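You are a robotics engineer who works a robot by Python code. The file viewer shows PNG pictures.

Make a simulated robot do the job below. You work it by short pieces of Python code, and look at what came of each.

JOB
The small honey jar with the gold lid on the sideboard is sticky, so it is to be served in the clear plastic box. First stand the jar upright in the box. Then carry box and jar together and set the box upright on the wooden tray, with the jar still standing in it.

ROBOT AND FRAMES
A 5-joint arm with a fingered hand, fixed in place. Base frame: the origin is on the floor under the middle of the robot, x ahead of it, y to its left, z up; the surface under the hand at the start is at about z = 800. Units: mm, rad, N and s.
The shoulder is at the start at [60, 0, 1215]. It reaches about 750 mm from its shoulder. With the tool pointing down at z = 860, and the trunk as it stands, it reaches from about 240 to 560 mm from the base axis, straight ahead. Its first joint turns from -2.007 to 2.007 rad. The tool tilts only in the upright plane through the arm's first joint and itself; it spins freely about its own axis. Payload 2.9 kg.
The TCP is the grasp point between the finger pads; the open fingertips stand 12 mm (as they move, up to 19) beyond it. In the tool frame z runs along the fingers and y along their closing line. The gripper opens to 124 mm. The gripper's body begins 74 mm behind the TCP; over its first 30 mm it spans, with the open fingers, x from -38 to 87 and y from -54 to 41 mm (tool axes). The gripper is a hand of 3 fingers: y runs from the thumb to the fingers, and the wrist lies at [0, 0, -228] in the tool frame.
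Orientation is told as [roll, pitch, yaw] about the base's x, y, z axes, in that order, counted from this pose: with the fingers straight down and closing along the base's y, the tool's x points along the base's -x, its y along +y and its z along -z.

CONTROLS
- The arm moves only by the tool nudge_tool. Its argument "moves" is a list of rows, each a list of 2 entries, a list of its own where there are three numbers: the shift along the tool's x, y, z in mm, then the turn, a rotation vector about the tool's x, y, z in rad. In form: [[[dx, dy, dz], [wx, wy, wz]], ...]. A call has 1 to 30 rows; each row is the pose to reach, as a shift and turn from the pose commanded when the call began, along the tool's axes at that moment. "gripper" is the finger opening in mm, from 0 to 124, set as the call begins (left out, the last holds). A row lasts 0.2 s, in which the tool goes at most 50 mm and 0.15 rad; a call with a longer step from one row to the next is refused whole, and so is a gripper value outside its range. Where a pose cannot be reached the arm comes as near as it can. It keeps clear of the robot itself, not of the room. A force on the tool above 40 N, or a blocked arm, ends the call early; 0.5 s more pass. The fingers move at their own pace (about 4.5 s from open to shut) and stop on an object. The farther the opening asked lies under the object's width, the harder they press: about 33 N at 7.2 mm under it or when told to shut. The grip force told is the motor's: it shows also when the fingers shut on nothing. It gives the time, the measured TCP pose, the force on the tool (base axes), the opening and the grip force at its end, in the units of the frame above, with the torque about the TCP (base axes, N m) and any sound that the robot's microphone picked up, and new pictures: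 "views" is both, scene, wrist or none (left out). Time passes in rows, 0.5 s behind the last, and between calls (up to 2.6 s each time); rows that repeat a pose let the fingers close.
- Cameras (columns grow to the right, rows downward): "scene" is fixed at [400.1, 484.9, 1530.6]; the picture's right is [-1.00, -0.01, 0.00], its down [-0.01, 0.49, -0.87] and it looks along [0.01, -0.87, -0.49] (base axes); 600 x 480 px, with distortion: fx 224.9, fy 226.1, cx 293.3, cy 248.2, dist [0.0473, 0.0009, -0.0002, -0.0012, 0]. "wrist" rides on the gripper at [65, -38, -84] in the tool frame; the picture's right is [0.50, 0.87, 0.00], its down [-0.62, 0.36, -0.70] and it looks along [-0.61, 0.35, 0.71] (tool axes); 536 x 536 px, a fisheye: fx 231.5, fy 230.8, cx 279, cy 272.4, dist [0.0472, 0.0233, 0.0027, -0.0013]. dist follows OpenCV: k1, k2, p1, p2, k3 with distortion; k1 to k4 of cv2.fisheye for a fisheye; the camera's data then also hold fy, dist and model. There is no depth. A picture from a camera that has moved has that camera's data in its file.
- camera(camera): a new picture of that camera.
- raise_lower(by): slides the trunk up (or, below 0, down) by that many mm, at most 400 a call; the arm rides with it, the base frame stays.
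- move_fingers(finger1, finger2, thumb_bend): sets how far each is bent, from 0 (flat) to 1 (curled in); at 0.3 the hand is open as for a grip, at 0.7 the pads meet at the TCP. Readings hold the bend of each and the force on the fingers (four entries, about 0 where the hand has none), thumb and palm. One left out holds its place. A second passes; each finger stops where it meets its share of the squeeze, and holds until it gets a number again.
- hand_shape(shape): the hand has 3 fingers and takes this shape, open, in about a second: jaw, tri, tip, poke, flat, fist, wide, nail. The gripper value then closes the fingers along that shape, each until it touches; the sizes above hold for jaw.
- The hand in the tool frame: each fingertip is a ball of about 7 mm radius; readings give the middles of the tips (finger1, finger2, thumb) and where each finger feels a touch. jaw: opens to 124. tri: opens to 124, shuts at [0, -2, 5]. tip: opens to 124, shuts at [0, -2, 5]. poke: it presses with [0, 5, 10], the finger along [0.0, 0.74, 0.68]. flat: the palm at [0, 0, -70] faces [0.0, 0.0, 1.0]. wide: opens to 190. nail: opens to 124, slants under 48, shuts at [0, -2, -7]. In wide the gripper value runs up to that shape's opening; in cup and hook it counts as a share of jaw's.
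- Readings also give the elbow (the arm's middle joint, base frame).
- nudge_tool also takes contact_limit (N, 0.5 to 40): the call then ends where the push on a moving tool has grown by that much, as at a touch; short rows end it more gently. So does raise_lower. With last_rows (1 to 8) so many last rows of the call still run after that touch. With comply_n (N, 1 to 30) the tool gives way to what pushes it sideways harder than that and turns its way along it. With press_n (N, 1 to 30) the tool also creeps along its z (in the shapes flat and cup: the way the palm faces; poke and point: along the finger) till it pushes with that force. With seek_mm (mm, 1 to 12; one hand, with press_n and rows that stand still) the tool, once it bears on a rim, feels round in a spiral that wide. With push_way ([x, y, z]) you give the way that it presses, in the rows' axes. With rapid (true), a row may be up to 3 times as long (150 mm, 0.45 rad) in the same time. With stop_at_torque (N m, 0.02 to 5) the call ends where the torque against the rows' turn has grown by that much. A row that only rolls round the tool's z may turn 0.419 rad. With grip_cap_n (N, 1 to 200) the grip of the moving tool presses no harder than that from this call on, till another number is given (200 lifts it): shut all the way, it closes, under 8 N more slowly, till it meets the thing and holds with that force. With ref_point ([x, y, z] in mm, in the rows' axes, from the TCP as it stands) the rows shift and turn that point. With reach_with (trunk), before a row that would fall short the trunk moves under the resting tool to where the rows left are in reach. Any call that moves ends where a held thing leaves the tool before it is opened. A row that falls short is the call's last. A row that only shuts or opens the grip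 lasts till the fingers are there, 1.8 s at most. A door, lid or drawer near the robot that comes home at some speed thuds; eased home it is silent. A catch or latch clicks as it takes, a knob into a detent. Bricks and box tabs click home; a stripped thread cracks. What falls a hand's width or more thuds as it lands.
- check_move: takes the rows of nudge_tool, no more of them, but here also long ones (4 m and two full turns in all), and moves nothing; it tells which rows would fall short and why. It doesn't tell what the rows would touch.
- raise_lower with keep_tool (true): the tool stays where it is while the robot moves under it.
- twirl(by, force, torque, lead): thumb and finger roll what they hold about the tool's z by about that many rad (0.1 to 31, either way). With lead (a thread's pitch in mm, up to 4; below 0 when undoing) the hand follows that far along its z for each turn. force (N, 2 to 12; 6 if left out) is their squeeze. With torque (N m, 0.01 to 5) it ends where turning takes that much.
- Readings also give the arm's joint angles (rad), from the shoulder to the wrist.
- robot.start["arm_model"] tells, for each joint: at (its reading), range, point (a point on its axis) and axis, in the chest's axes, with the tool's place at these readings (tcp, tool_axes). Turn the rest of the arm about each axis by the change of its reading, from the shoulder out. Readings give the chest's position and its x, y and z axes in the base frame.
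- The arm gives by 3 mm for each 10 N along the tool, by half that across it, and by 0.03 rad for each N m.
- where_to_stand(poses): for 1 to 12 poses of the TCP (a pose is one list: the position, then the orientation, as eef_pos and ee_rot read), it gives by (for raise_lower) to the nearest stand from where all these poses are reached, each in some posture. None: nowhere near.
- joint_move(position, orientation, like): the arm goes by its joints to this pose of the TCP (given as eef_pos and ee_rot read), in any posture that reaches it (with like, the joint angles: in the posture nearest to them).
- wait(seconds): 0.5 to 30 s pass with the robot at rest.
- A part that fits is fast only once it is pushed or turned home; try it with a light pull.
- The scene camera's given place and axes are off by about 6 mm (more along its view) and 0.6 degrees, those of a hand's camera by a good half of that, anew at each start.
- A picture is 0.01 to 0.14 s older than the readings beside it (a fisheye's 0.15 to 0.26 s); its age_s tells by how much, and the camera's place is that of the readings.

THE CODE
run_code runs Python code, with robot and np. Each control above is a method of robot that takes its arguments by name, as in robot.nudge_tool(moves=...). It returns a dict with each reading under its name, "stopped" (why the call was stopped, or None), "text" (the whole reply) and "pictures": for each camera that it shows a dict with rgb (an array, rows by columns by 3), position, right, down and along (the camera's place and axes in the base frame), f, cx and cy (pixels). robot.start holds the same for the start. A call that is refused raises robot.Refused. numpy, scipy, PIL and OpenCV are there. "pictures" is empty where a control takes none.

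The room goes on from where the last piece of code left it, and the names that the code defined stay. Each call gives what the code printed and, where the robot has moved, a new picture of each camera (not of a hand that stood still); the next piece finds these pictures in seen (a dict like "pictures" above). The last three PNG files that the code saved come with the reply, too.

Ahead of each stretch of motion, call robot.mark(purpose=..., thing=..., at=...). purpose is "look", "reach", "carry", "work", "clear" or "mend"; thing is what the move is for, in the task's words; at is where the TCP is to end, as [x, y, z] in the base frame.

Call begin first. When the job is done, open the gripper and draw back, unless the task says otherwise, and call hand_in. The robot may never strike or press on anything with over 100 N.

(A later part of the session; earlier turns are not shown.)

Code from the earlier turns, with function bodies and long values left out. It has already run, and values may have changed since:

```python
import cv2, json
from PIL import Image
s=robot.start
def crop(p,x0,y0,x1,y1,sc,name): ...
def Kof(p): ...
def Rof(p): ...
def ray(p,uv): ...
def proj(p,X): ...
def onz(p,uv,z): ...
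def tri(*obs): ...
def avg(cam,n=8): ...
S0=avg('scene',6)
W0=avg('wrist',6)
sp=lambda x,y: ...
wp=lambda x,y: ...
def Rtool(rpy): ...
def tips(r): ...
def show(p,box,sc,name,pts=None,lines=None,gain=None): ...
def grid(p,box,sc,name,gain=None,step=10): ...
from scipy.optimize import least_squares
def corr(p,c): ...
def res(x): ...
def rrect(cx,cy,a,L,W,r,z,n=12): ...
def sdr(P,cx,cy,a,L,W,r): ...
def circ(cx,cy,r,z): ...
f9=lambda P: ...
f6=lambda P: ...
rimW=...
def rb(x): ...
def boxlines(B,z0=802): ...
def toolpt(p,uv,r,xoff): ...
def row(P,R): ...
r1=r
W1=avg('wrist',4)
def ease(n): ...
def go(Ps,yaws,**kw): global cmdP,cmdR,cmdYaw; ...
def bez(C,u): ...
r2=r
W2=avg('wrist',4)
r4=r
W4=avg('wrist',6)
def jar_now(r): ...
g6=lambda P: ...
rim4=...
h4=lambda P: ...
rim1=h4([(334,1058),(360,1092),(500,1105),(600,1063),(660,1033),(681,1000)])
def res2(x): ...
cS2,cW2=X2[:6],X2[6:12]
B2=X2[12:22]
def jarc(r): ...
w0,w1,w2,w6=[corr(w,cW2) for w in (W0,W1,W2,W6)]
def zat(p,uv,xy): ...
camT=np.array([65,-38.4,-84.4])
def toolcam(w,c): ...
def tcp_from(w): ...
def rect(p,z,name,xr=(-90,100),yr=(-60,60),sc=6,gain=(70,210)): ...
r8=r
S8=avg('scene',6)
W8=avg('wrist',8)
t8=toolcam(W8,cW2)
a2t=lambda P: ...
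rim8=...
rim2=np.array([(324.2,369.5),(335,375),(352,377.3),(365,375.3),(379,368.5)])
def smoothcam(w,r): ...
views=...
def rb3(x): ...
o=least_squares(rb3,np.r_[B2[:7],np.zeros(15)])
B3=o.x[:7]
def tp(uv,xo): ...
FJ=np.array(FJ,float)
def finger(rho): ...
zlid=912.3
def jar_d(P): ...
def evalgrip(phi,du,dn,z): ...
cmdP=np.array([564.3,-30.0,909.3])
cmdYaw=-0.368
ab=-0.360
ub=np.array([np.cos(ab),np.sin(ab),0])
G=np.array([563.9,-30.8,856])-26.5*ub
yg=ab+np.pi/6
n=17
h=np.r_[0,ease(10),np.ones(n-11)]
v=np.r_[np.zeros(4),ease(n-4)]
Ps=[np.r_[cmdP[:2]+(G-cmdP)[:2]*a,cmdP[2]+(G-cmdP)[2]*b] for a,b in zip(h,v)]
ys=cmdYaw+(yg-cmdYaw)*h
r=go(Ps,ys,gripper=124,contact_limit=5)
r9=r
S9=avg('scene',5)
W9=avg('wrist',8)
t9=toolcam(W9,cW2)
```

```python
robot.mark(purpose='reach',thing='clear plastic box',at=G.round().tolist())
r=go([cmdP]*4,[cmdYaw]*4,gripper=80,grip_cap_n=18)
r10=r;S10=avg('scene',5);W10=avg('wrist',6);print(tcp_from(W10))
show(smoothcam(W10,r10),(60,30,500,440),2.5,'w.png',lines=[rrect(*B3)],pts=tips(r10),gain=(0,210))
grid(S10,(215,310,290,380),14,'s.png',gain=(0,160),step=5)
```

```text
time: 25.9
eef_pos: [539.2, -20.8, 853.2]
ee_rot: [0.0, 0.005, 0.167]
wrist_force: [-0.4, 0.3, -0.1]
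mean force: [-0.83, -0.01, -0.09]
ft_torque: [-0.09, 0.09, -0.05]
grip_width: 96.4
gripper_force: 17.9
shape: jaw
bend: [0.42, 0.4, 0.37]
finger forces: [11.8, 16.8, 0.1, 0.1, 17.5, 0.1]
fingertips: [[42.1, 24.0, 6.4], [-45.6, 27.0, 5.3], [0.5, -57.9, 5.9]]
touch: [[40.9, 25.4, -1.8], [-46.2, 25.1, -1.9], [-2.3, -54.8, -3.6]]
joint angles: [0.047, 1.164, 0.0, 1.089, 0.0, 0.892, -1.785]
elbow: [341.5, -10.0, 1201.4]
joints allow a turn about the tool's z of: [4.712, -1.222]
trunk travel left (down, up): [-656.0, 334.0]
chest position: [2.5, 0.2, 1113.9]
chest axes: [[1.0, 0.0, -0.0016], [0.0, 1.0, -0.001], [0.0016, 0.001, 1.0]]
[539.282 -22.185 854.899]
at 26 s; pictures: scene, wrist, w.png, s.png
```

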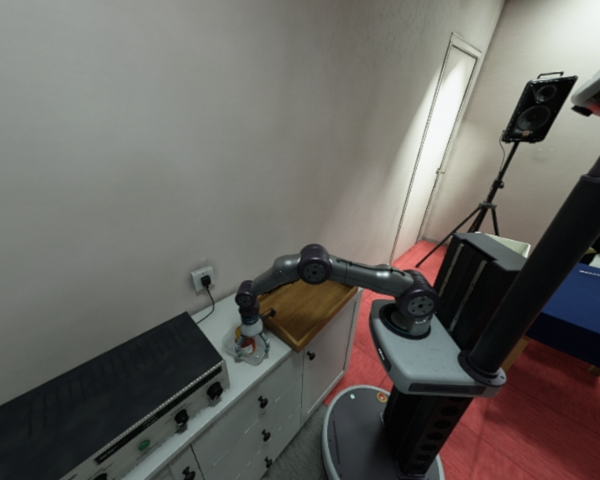

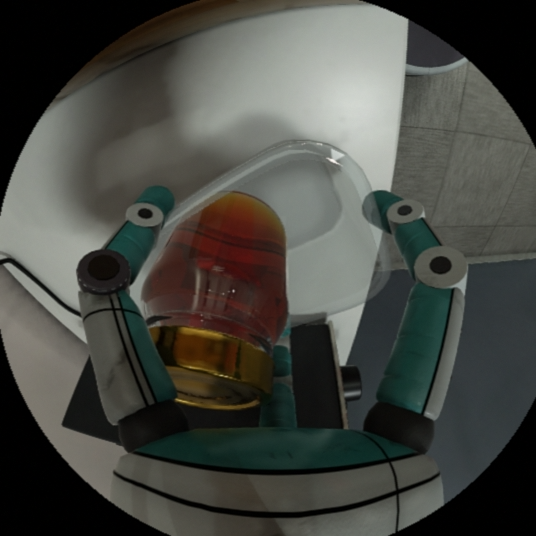

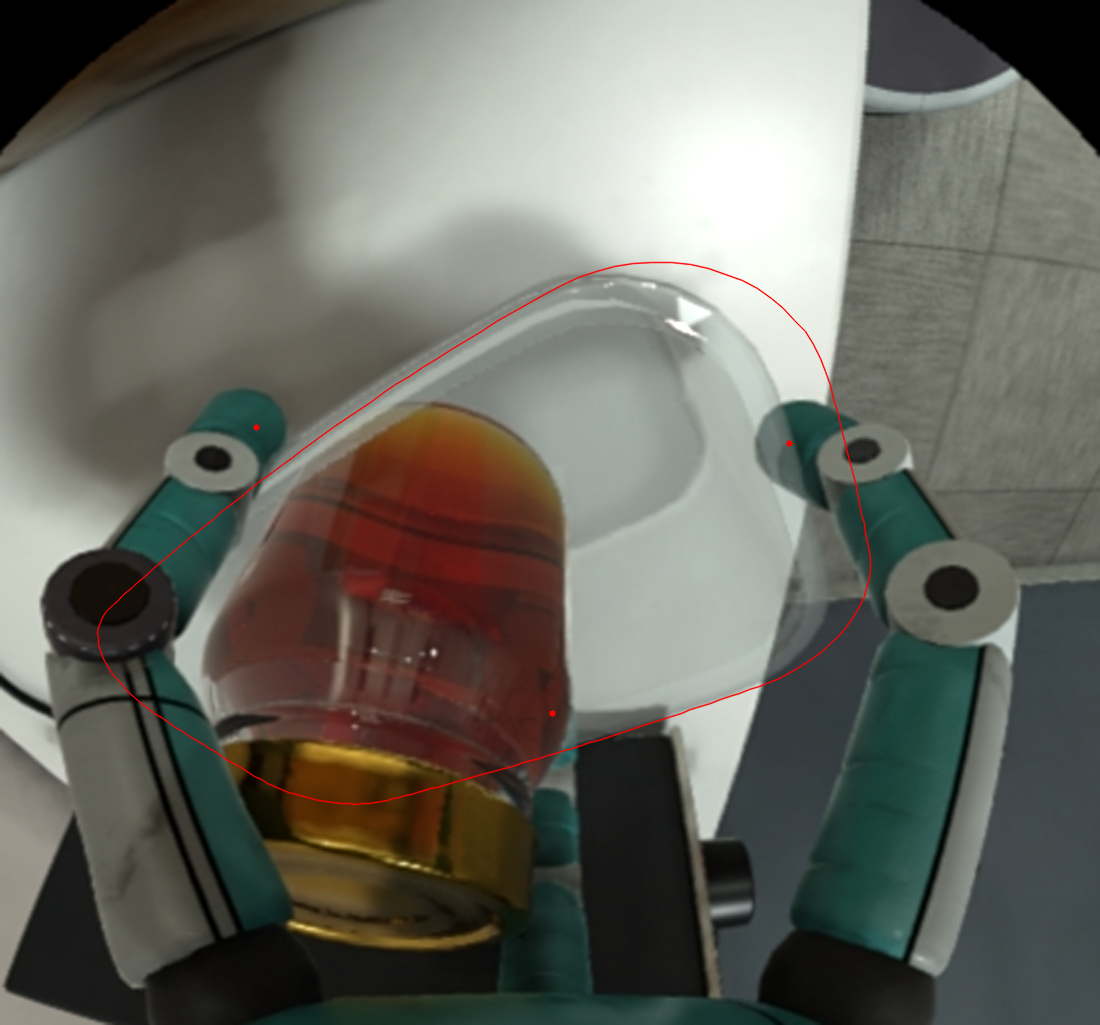

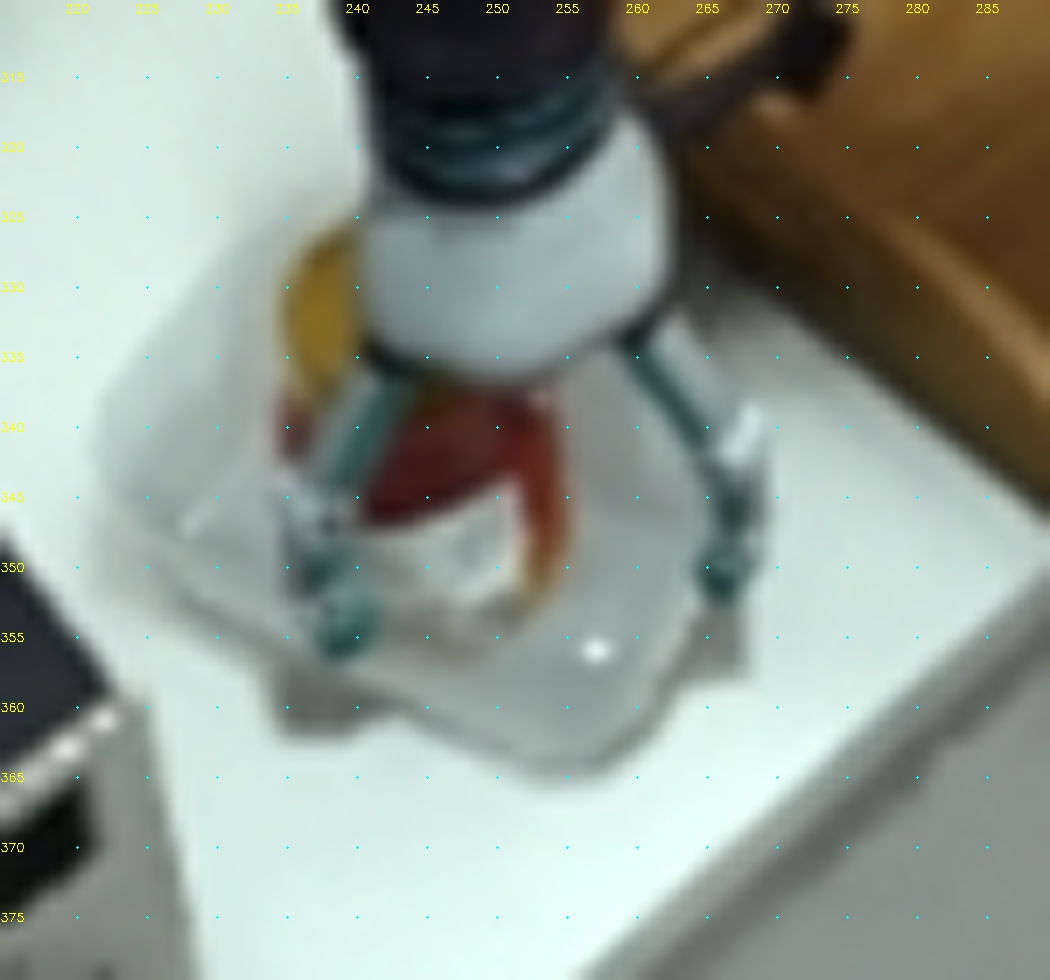

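```python
sc=corr(S0,cS2)
TC=onz(sc,[(297.7,346),(244,304.5),(308.5,262),(358,285)],842);print(TC,TC.mean(0))
d=(TC[1]-TC[0])+(TC[2]-TC[3]);at_=np.arctan2(d[1],d[0]);print(at_)
ut=np.array([np.cos(at_),np.sin(at_),0]);D=TC.mean(0)-35*ut;D[2]=865;yd=at_+np.pi/6;print(D,yd)
robot.mark(purpose='carry',thing='clear plastic box with the jar, to the wooden tray',at=D.round().tolist())
u=ease(6)
r=go([cmdP+[0,0,30*a] for a in u],[cmdYaw]*6)
r11=r;S11=avg('scene',4);W11=avg('wrist',4);print(tcp_from(W11))
show(W11,(60,30,500,440),2.5,'w.png',gain=(0,210))
grid(S11,(215,305,290,375),14,'s.png',gain=(0,160),step=5)
```

```text
[[ 384.096  -24.689  842.   ]
 [ 616.146 -227.433  842.   ]
 [ 319.597 -566.099  842.   ]
 [  88.777 -366.144  842.   ]] [ 352.154 -296.091  842.   ]
-0.7159941506150815
[ 325.749 -273.118  865.   ] -0.19239537501678272
time: 28.4
eef_pos: [538.2, -21.0, 884.3]
ee_rot: [0.002, 0.006, 0.169]
wrist_force: [-0.1, 0.0, -6.5]
ft_torque: [0.07, 0.2, 0.01]
grip_width: 94.7
gripper_force: 18.6
shape: jaw
bend: [0.42, 0.4, 0.37]
finger forces: [8.1, 18.0, 0.0, 0.0, 18.0, 0.1]
fingertips: [[43.1, 24.7, 5.0], [-45.6, 27.0, 5.3], [0.5, -57.9, 5.9]]
touch: [[42.0, 23.7, -1.2], [-45.8, 24.1, -1.6], [-1.9, -55.6, -2.9]]
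joint angles: [0.047, 1.094, 0.0, 1.103, 0.0, 0.948, -1.787]
elbow: [336.6, -15.3, 1219.1]
joints allow a turn about the tool's z of: [4.712, -1.222]
trunk travel left (down, up): [-656.0, 334.0]
chest position: [2.5, 1.8, 1114.9]
chest axes: [[1.0, 0.0, -0.002], [0.0, 1.0, -0.0009], [0.002, 0.0009, 1.0]]
[537.927 -21.472 884.207]
at 28 s; pictures: scene, wrist, w.png, s.png
```

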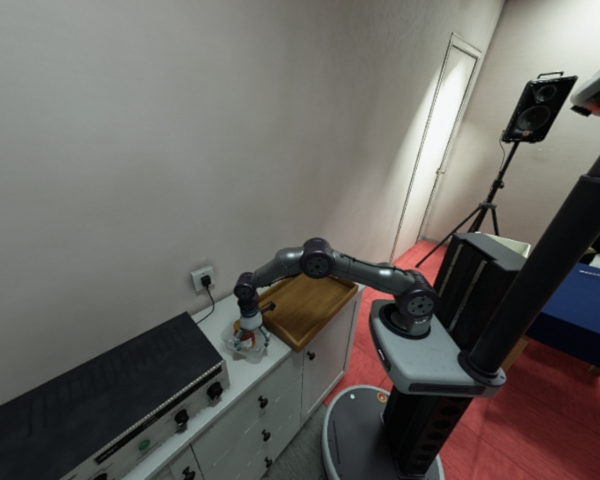

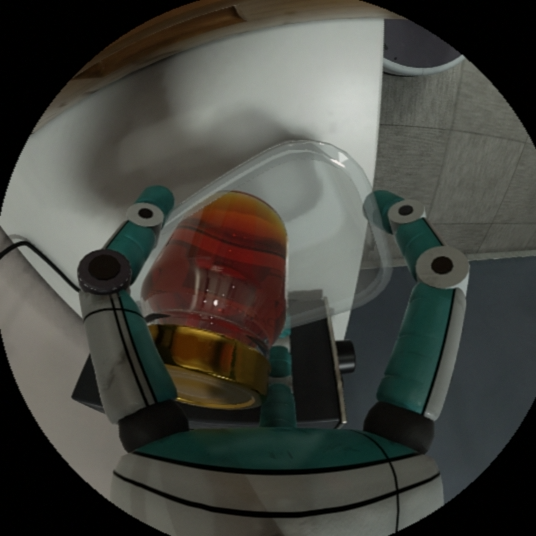

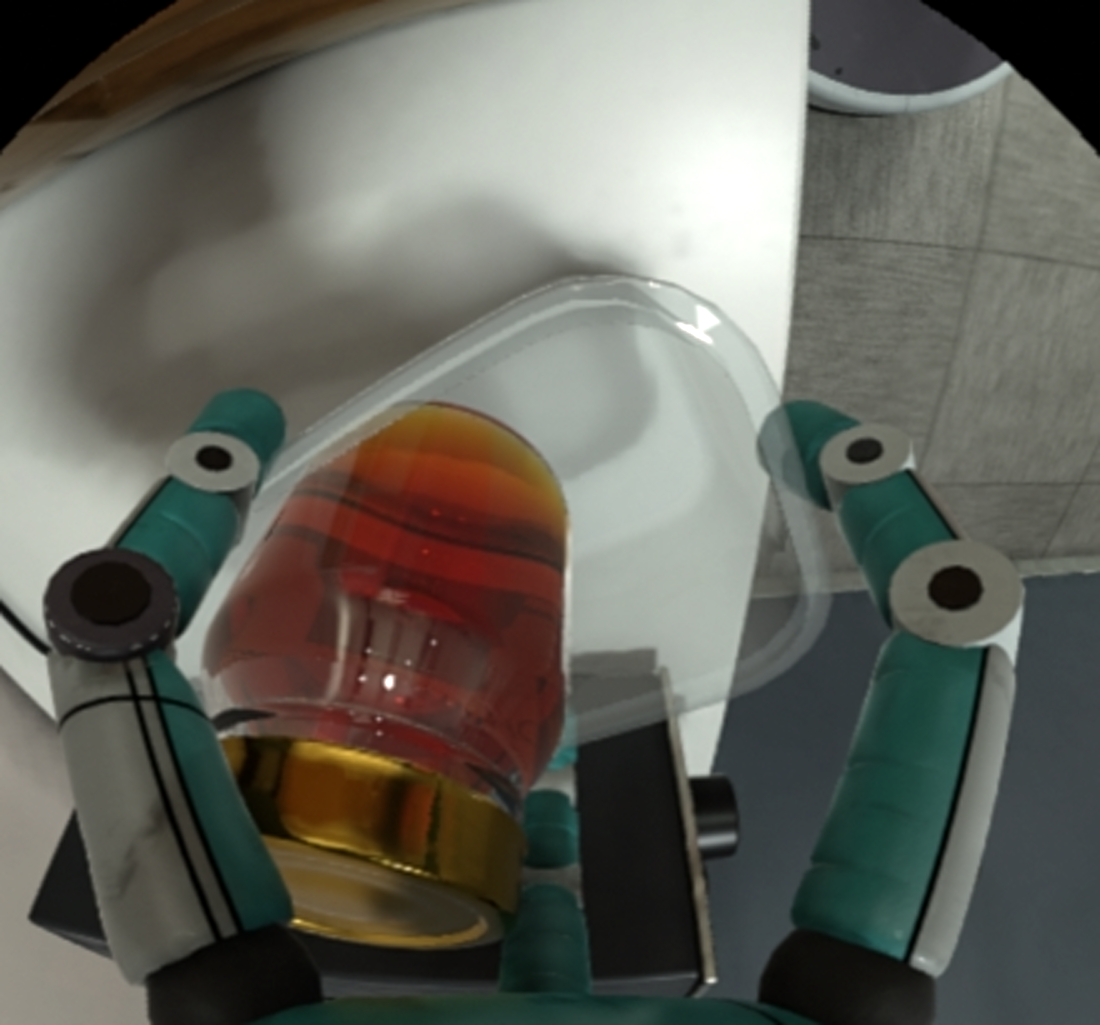

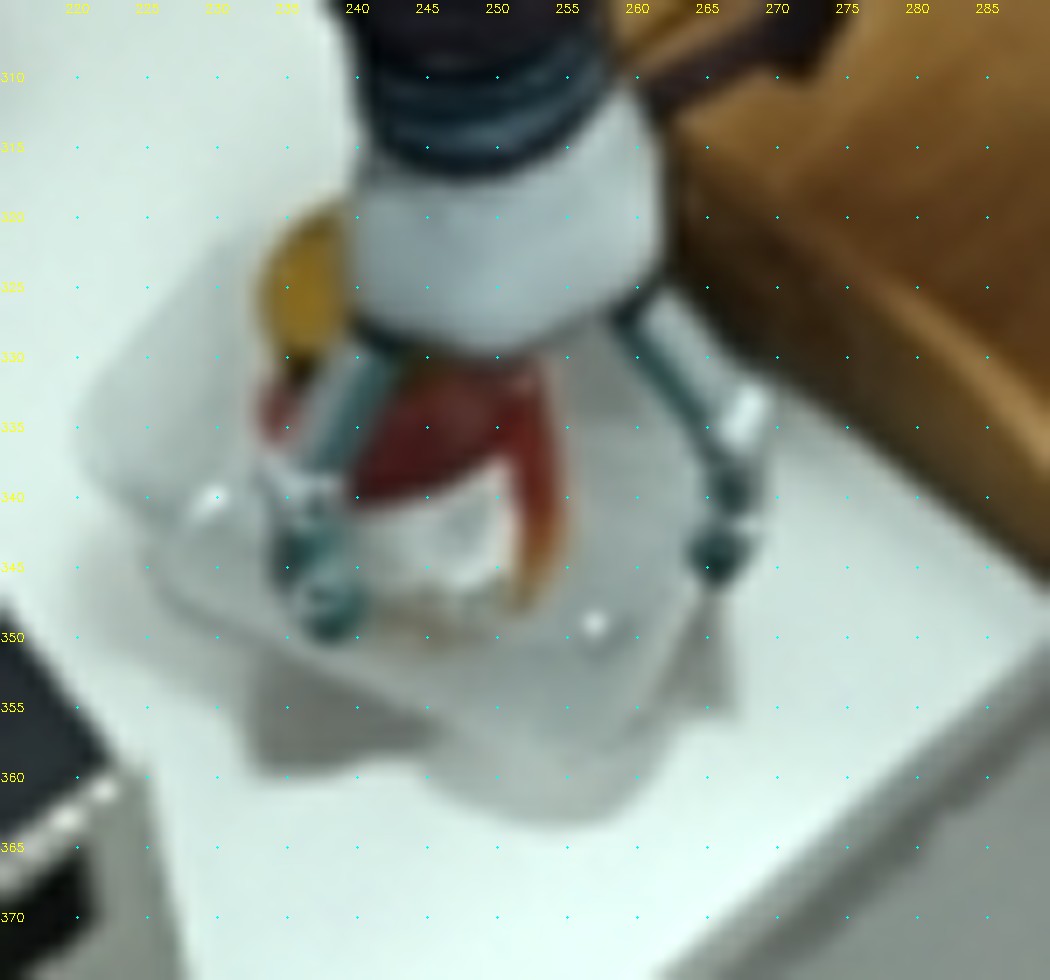

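```python
nn=np.array([0.6575,0.7534,0]);d=ray(w1,(265,280.5));o_=w1['position'];hz=(o_+d*(233.5-o_@nn)/(d@nn))[2];print('handle top',hz)
u=ease(26)
E=np.r_[D[:2],877]
Ps=bez([cmdP,np.r_[cmdP[:2],1000],np.r_[D[:2],970],E],u);ys=cmdYaw+(yd-cmdYaw)*(3*u**2-2*u**3)
cl=[]
for P,y in zip(Ps,ys):
    a=y-np.pi/6;c=P[:2]+35*np.array([np.cos(a),np.sin(a)]);q=rrect(*c,a,162,90,28,0)@nn
    if q.min()<240 and q.max()>217: cl.append(P[2]-57-hz)
print('clearance',np.round(cl))
assert min(cl)>8
robot.mark(purpose='carry',thing='clear plastic box with the jar, to the wooden tray',at=D.round().tolist())
r=go(list(Ps),ys)
r12=r;S12=avg('scene',4);W12=avg('wrist',4);print(tcp_from(W12))
show(W12,(60,30,500,440),2.5,'w.png',gain=(0,210))
grid(S12,(235,240,370,360),8,'s.png',gain=(0,160))
```

```text
handle top 857.9267059009044
clearance [33. 39. 43. 45. 44.]
time: 35.0
eef_pos: [327.2, -274.6, 876.2]
ee_rot: [0.001, -0.001, -0.191]
wrist_force: [0.0, -0.3, -5.0]
ft_torque: [0.14, 0.17, 0.01]
grip_width: 94.1
gripper_force: 18.0
shape: jaw
bend: [0.42, 0.4, 0.37]
finger forces: [7.2, 17.8, 0.0, 0.0, 17.5, 0.1]
fingertips: [[43.1, 24.7, 5.0], [-45.6, 27.0, 5.3], [0.5, -57.9, 5.9]]
touch: [[41.9, 24.1, -2.4], [-46.6, 24.0, -1.9], [-1.7, -55.0, -4.3]]
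joint angles: [0.801, 0.846, 0.0, 1.782, 0.0, 0.513, -2.182]
elbow: [228.3, -177.0, 1284.3]
joints allow a turn about the tool's z of: [5.061, -0.698]
trunk travel left (down, up): [-656.0, 334.0]
chest position: [1.0, 0.2, 1113.5]
chest axes: [[1.0, 0.0, -0.0008], [0.0, 1.0, 0.0006], [0.0008, -0.0006, 1.0]]
[ 326.027 -275.237  875.59 ]
at 35 s; pictures: scene, wrist, w.png, s.png
```

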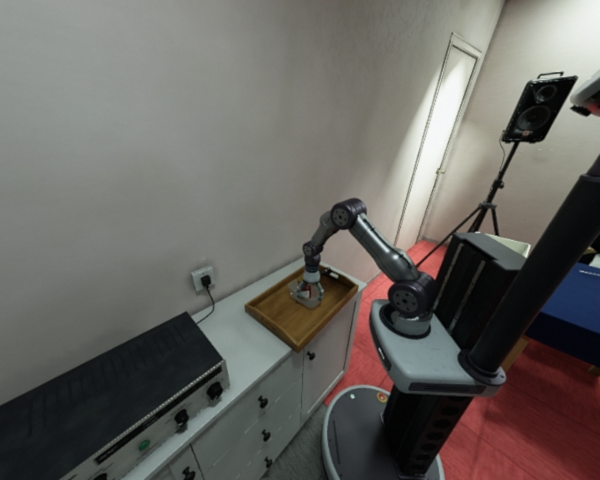

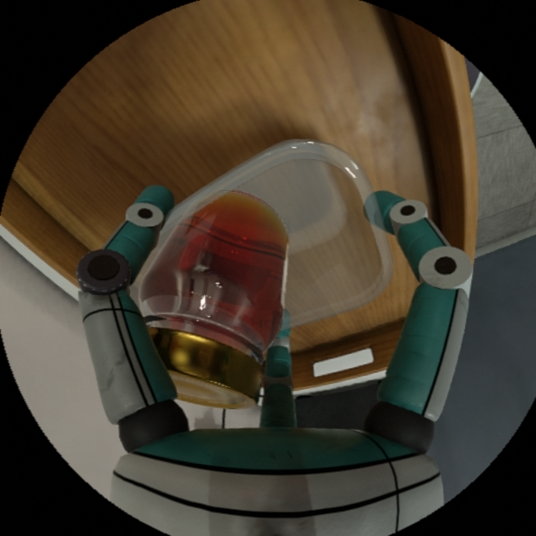

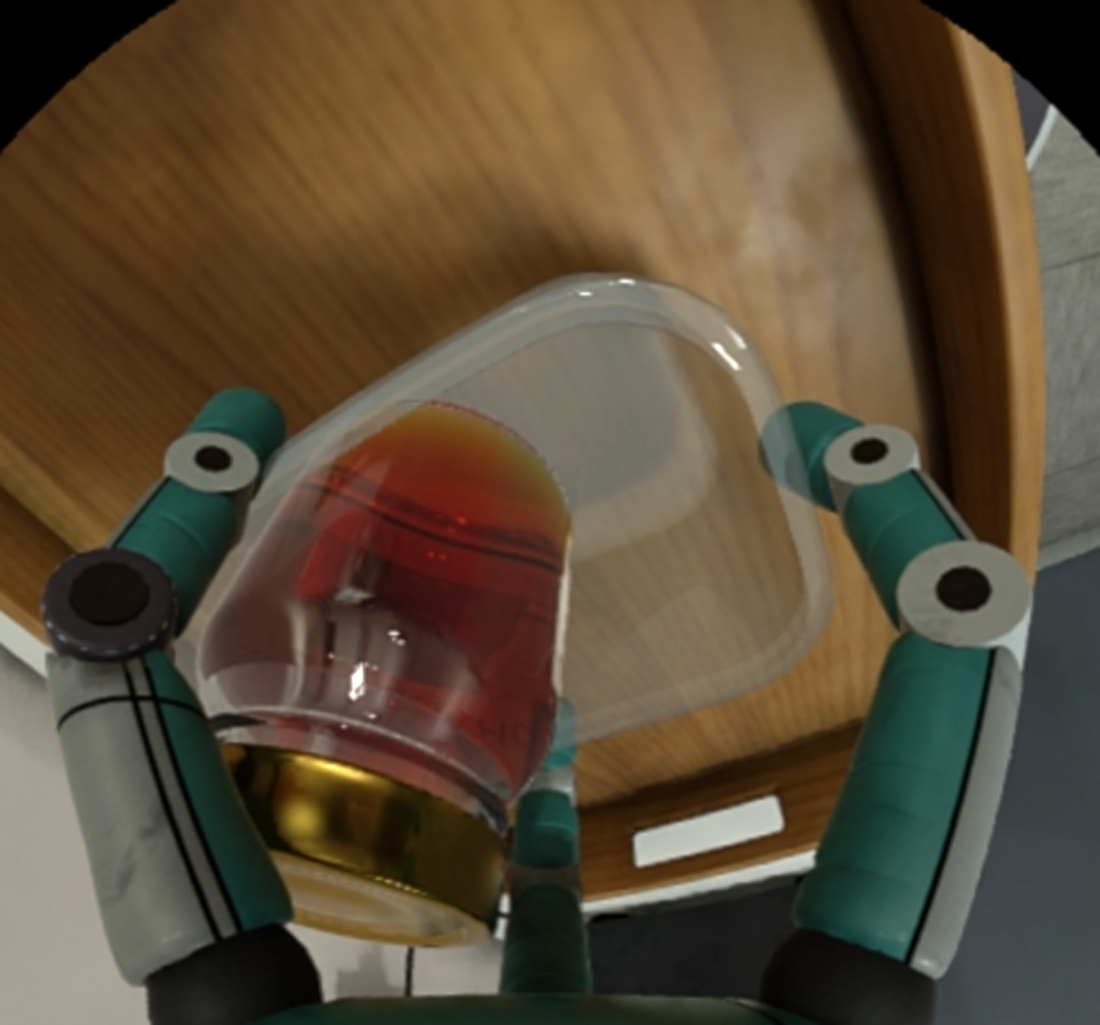

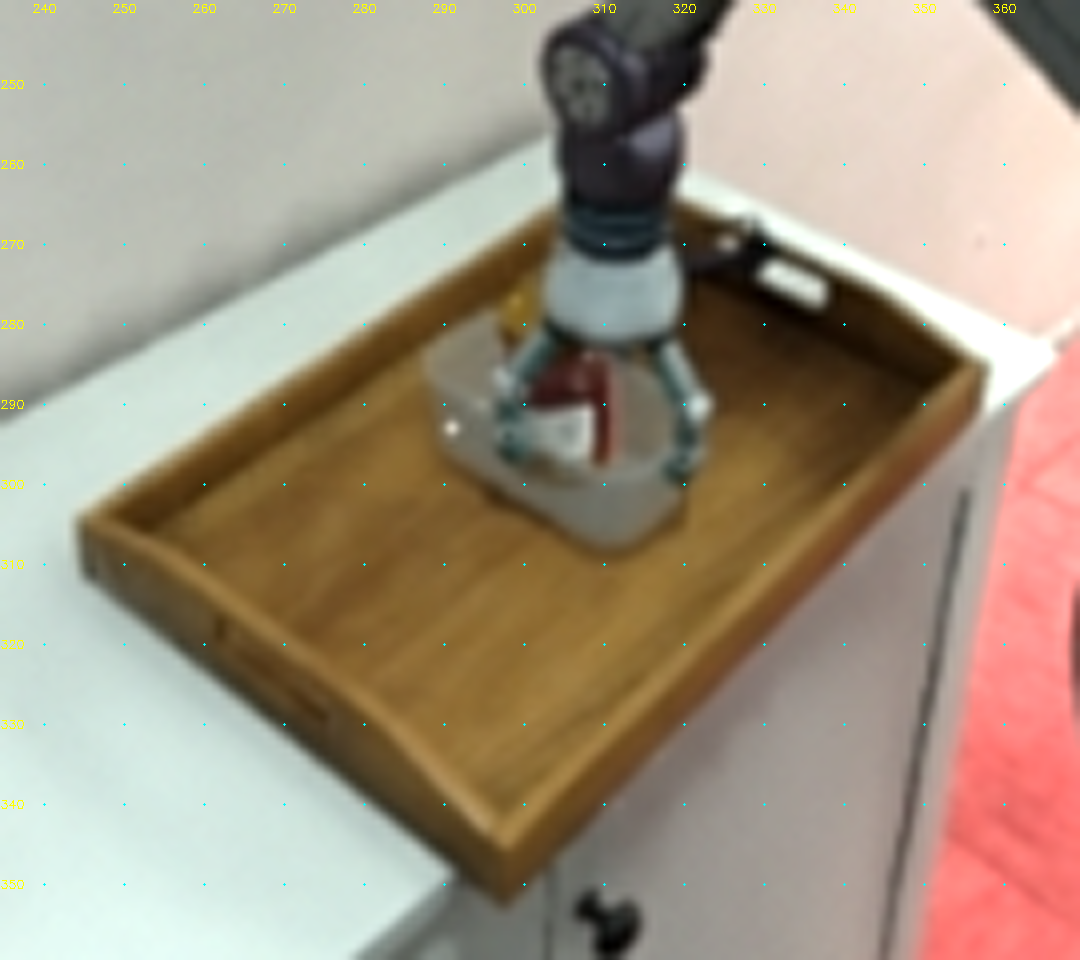

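```python
Ps=[cmdP+[0,0,-d] for d in (3.5,7,9,11,12.5,14,15.5,17,18.5,20,21.5)]
r=go(Ps,[cmdYaw]*len(Ps),contact_limit=6.5)
r13=r;S13=avg('scene',4);W13=avg('wrist',6);print(tcp_from(W13))
show(W13,(60,30,500,440),2.5,'w.png',gain=(0,210))
ims=[cv2.resize(w['rgb'][120:430,120:410],None,fx=2,fy=2,interpolation=cv2.INTER_CUBIC) for w in (W10,W11,W12,W13)]
Image.fromarray(np.clip(np.vstack([np.hstack(ims[:2]),np.hstack(ims[2:])])*1.4,0,255).astype(np.uint8)).save('m.png')
```

```text
time: 37.3
eef_pos: [328.7, -272.9, 863.8]
ee_rot: [-0.003, -0.006, -0.192]
wrist_force: [-1.4, 1.2, -3.0]
ft_torque: [-0.06, 0.16, -0.05]
grip_width: 94.7
gripper_force: 18.3
shape: jaw
bend: [0.42, 0.41, 0.37]
finger forces: [7.4, 17.0, 0.0, 0.1, 16.9, 0.0]
fingertips: [[44.5, 25.4, 4.2], [-45.2, 26.9, 4.7], [0.5, -57.9, 5.9]]
touch: [[42.1, 23.9, -1.4], [-46.3, 24.2, -1.8], [-1.5, -54.9, -4.1]]
joint angles: [0.796, 0.878, 0.0, 1.785, 0.0, 0.471, -2.175]
elbow: [234.0, -176.3, 1275.5]
joints allow a turn about the tool's z of: [5.061, -0.698]
trunk travel left (down, up): [-656.0, 334.0]
chest position: [0.6, 0.6, 1113.5]
chest axes: [[1.0, 0.0, -0.0005], [0.0, 1.0, 0.0002], [0.0005, -0.0002, 1.0]]
stopped in row 9: the force on the tool changed by as much as was asked; the commanded pose now lies on the row's line, as far along as the tool got
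[ 327.093 -274.71   862.737]
at 37 s; pictures: scene, wrist, w.png, m.png
```

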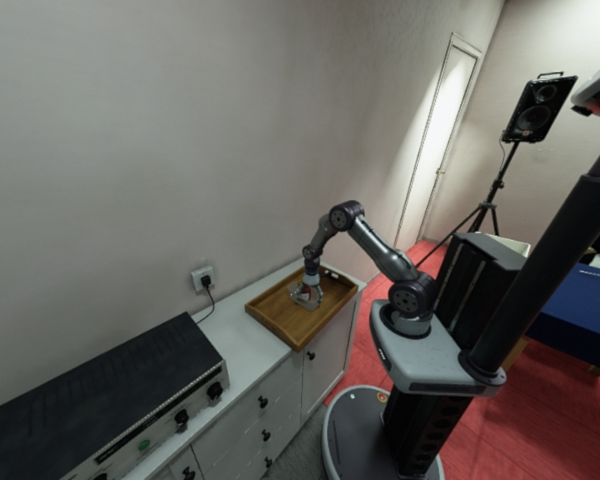

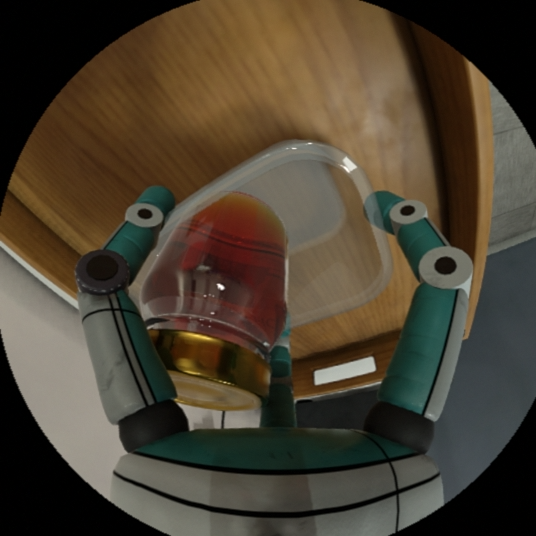

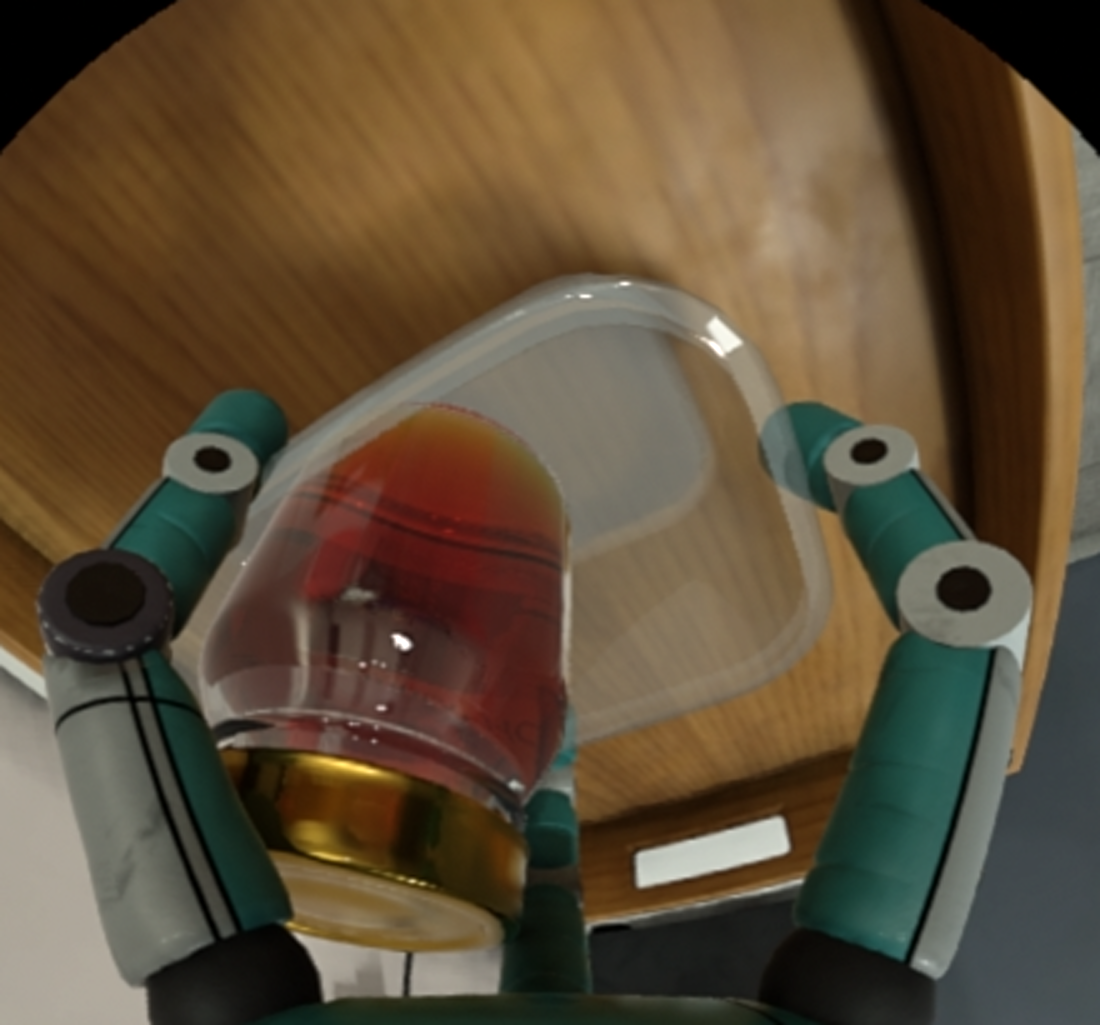

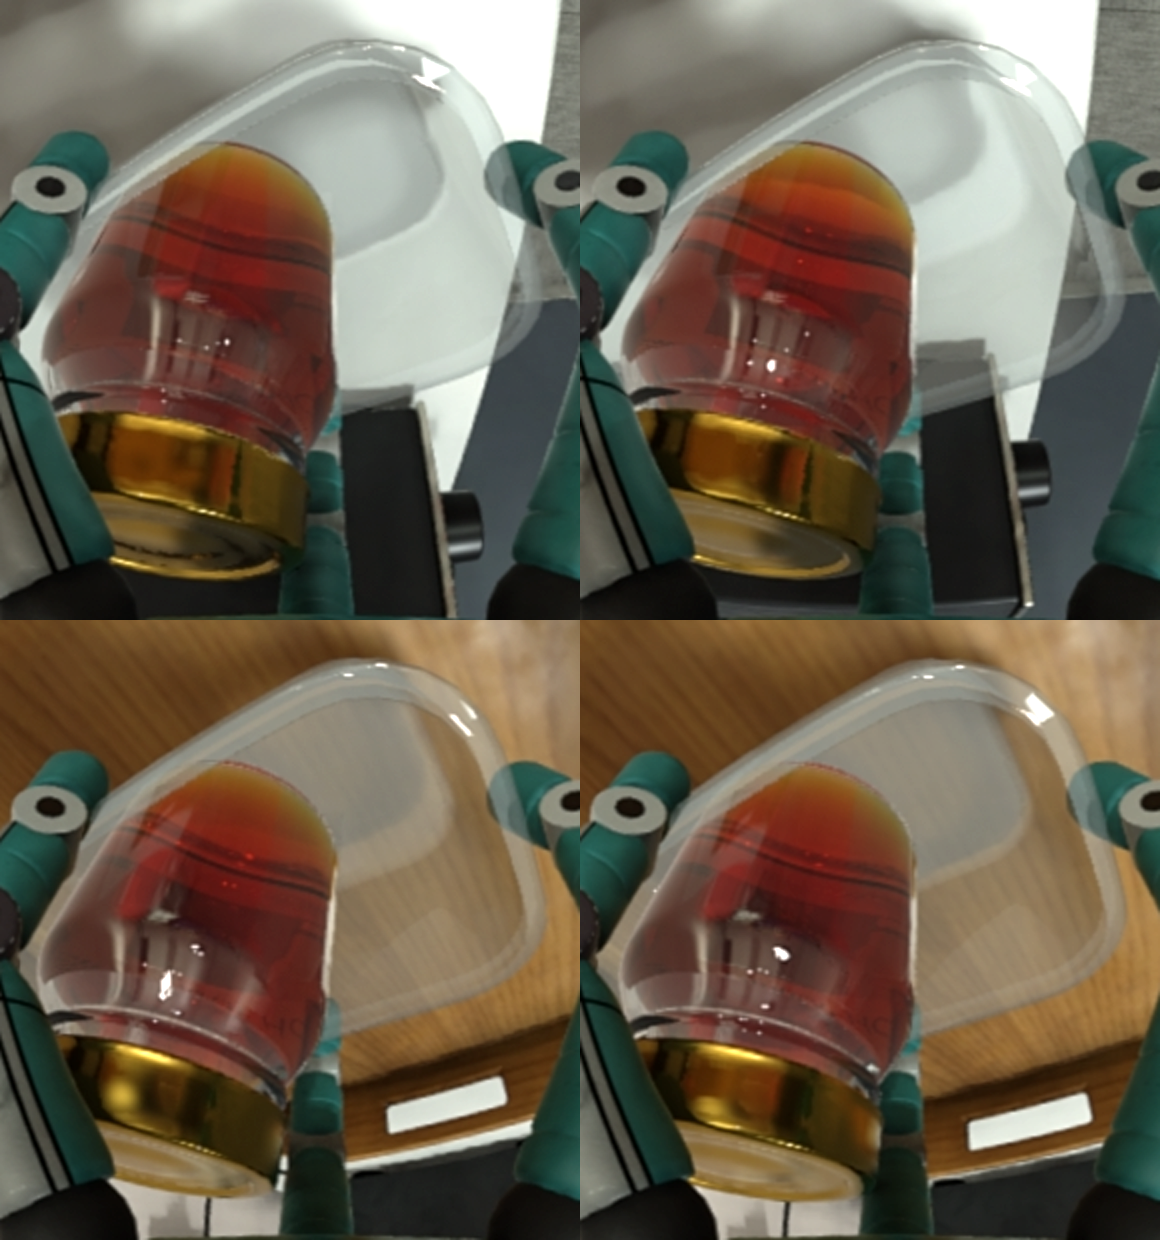

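```python
robot.mark(purpose='clear',thing='clear plastic box',at=[328,-274,862])
P=cmdP+[0,0,-1.2]
r=go([P]*5,[cmdYaw]*5,gripper=124)
r14=r;S14=avg('scene',5);W14=avg('wrist',6);print(tcp_from(W14))
grid(W14,(120,110,420,430),4,'w.png',gain=(0,180))
grid(W9,(120,110,420,430),4,'w9.png',gain=(0,180))
grid(S14,(270,255,340,325),14,'s.png',gain=(0,160),step=5)
```

```text
time: 38.5
eef_pos: [327.5, -274.4, 861.0]
ee_rot: [0.003, 0.003, -0.19]
wrist_force: [-0.1, 0.0, -0.4]
mean force: [0.21, -0.12, 0.2]
ft_torque: [-0.02, 0.02, 0.01]
grip_width: 122.6
gripper_force: 0.1
shape: jaw
bend: [0.31, 0.29, 0.31]
finger forces: [0.0, 0.0, 0.0, 0.0, 0.0, 0.1]
fingertips: [[59.2, 34.1, 5.1], [-59.7, 35.4, 4.2], [0.0, -68.9, 5.3]]
joint angles: [0.796, 0.888, 0.0, 1.772, 0.0, 0.485, -2.176]
elbow: [233.4, -178.8, 1273.6]
joints allow a turn about the tool's z of: [5.061, -0.698]
trunk travel left (down, up): [-656.0, 334.0]
chest position: [0.5, 0.7, 1113.6]
chest axes: [[1.0, -0.0001, -0.0004], [0.0001, 1.0, 0.0002], [0.0004, -0.0002, 1.0]]
[ 326.78  -274.732  860.486]
at 39 s; pictures: scene, wrist, w.png, w9.png, s.png
```

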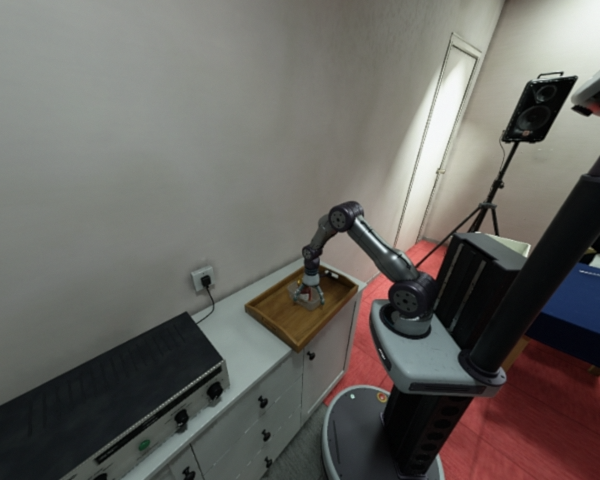

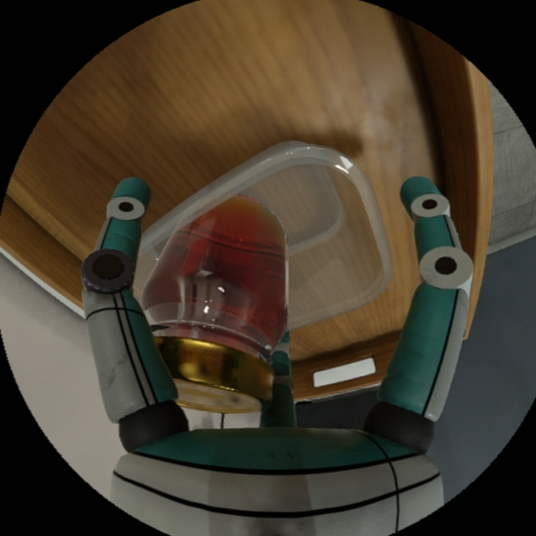

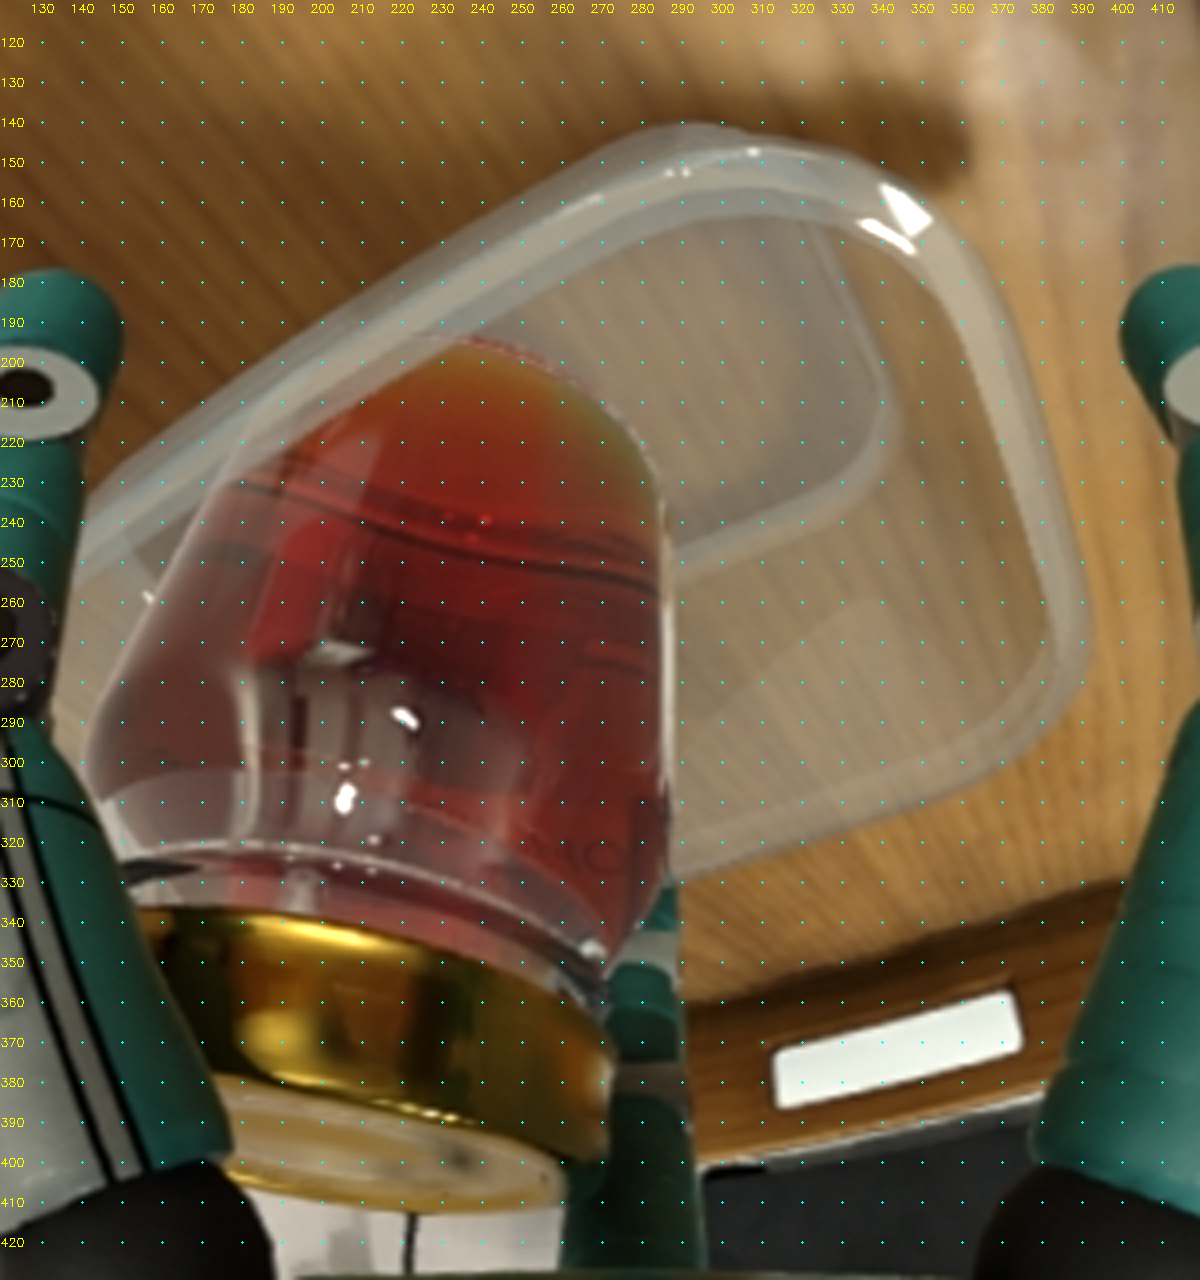

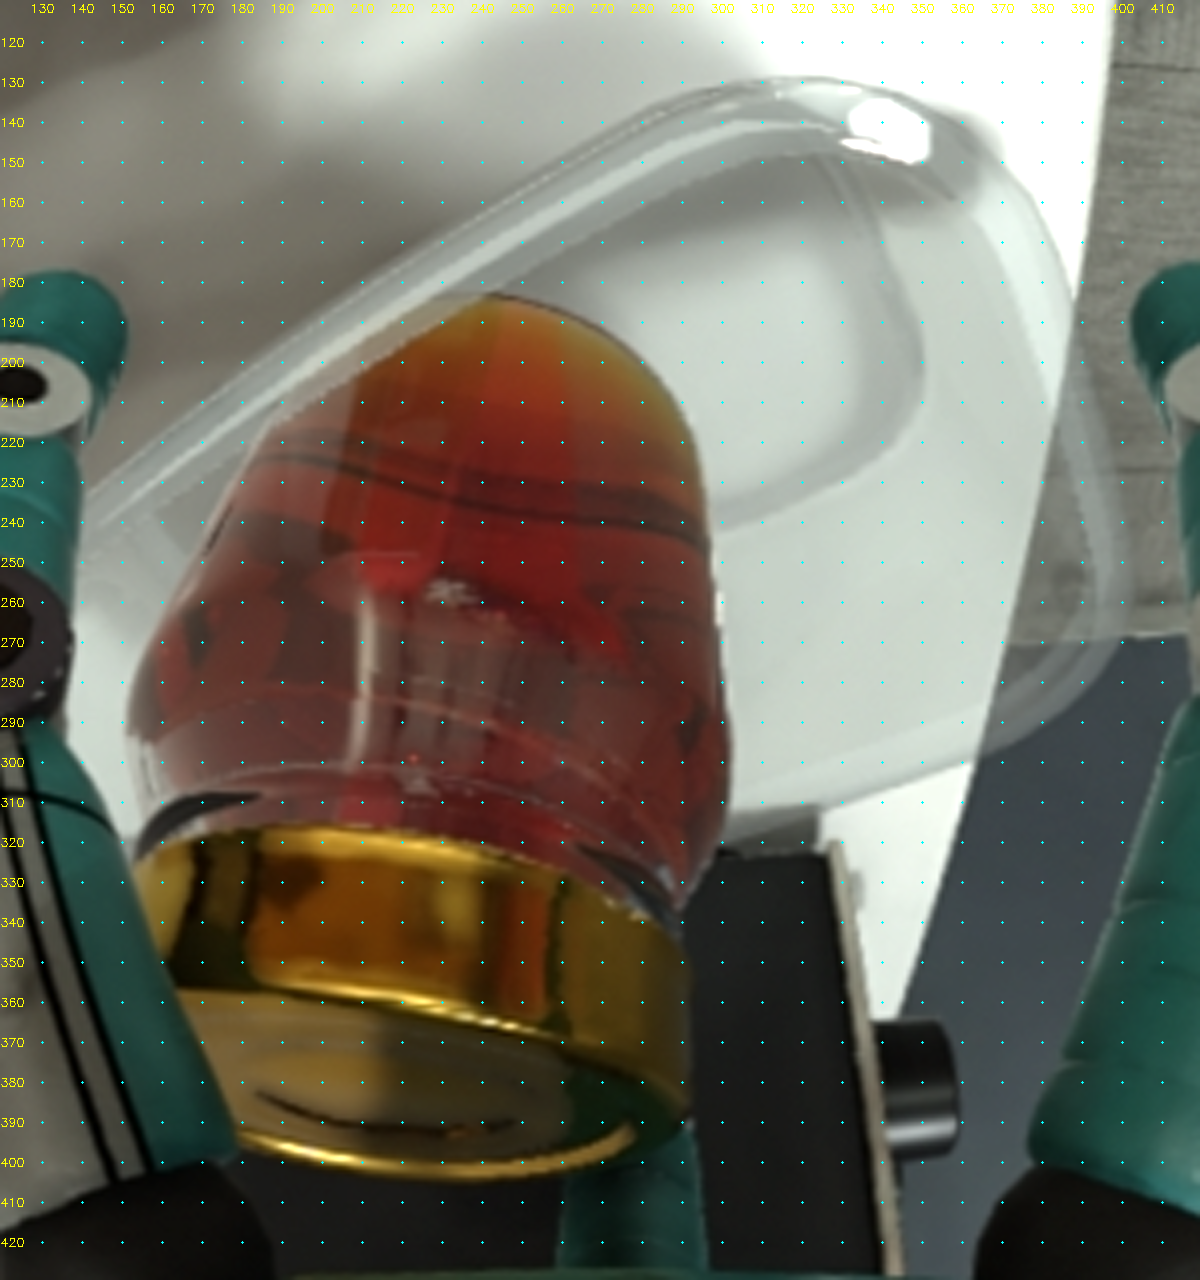

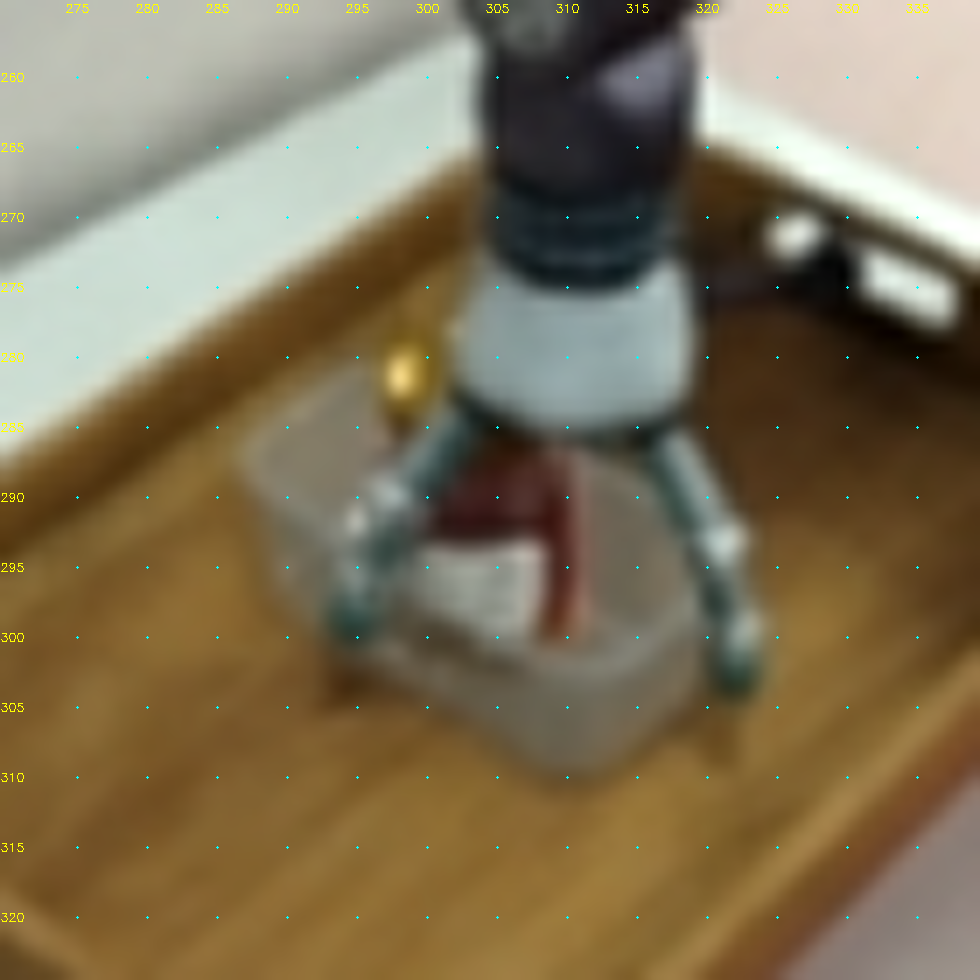

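```python
def jarfit(p,side,bot,lidlo,lidtop,x0,dims=None):
    def f(x):
        top=x[:3];ax=np.r_[x[3:5],1];ax=ax/np.linalg.norm(ax);hl,hb=x[5:7] if dims is None else dims
        o=p['position'];out=[]
        for d in ray(p,side):
            n=np.cross(d,ax);n/=np.linalg.norm(n);out.append(abs((top-o)@n)-34.2)
        for uv,h,R in [(bot,hb,33),(lidlo,hl,28),(lidtop,.7,27.6)]:
            c=top-ax*h
            for d in ray(p,uv): out.append(np.linalg.norm(o+d*((c-o)@ax)/(d@ax)-c)-R)
        return out
    o=least_squares(f,np.r_[x0,0,0,14,95] if dims is None else np.r_[x0,0,0]);return o.x,np.abs(o.fun).max()
J9=jarfit(smoothcam(W9,r9),[(186,215),(170,247),(156,276),(297,235),(300,262),(302.5,295)],[(245,183),(265,188),(283,200),(292,215)],[(170,319),(200,316),(230,319),(260,328),(280,338)],[(185,397),(210,402.5),(235,404.5),(260,402.5),(280,396)],[564,-30,912])
J14=jarfit(smoothcam(W14,r14),[(178,221),(160,256),(146,285),(287.5,240),(288.3,270),(288.3,300)],[(240,194),(260,202),(275,214),(283,228)],[(170,336),(200,337),(230,345),(260,358)],[(180,406),(200,411),(225,413),(250,411.5)],[353,-297,921],J9[0][5:7])
print(J9,J14,np.degrees(np.hypot(*J9[0][3:5])),np.degrees(np.hypot(*J14[0][3:5])))
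```

```text
(array([561.625, -31.333, 909.141,  -0.029,  -0.008,  10.772,  98.495]), np.float64(1.1712986608190938)) (array([ 352.529, -297.173,  918.204,   -0.016,   -0.012]), np.float64(1.4335863887996112)) 1.716392946280903 1.1305946502473214
at 39 s; pictures: none, as the robot has not moved
```

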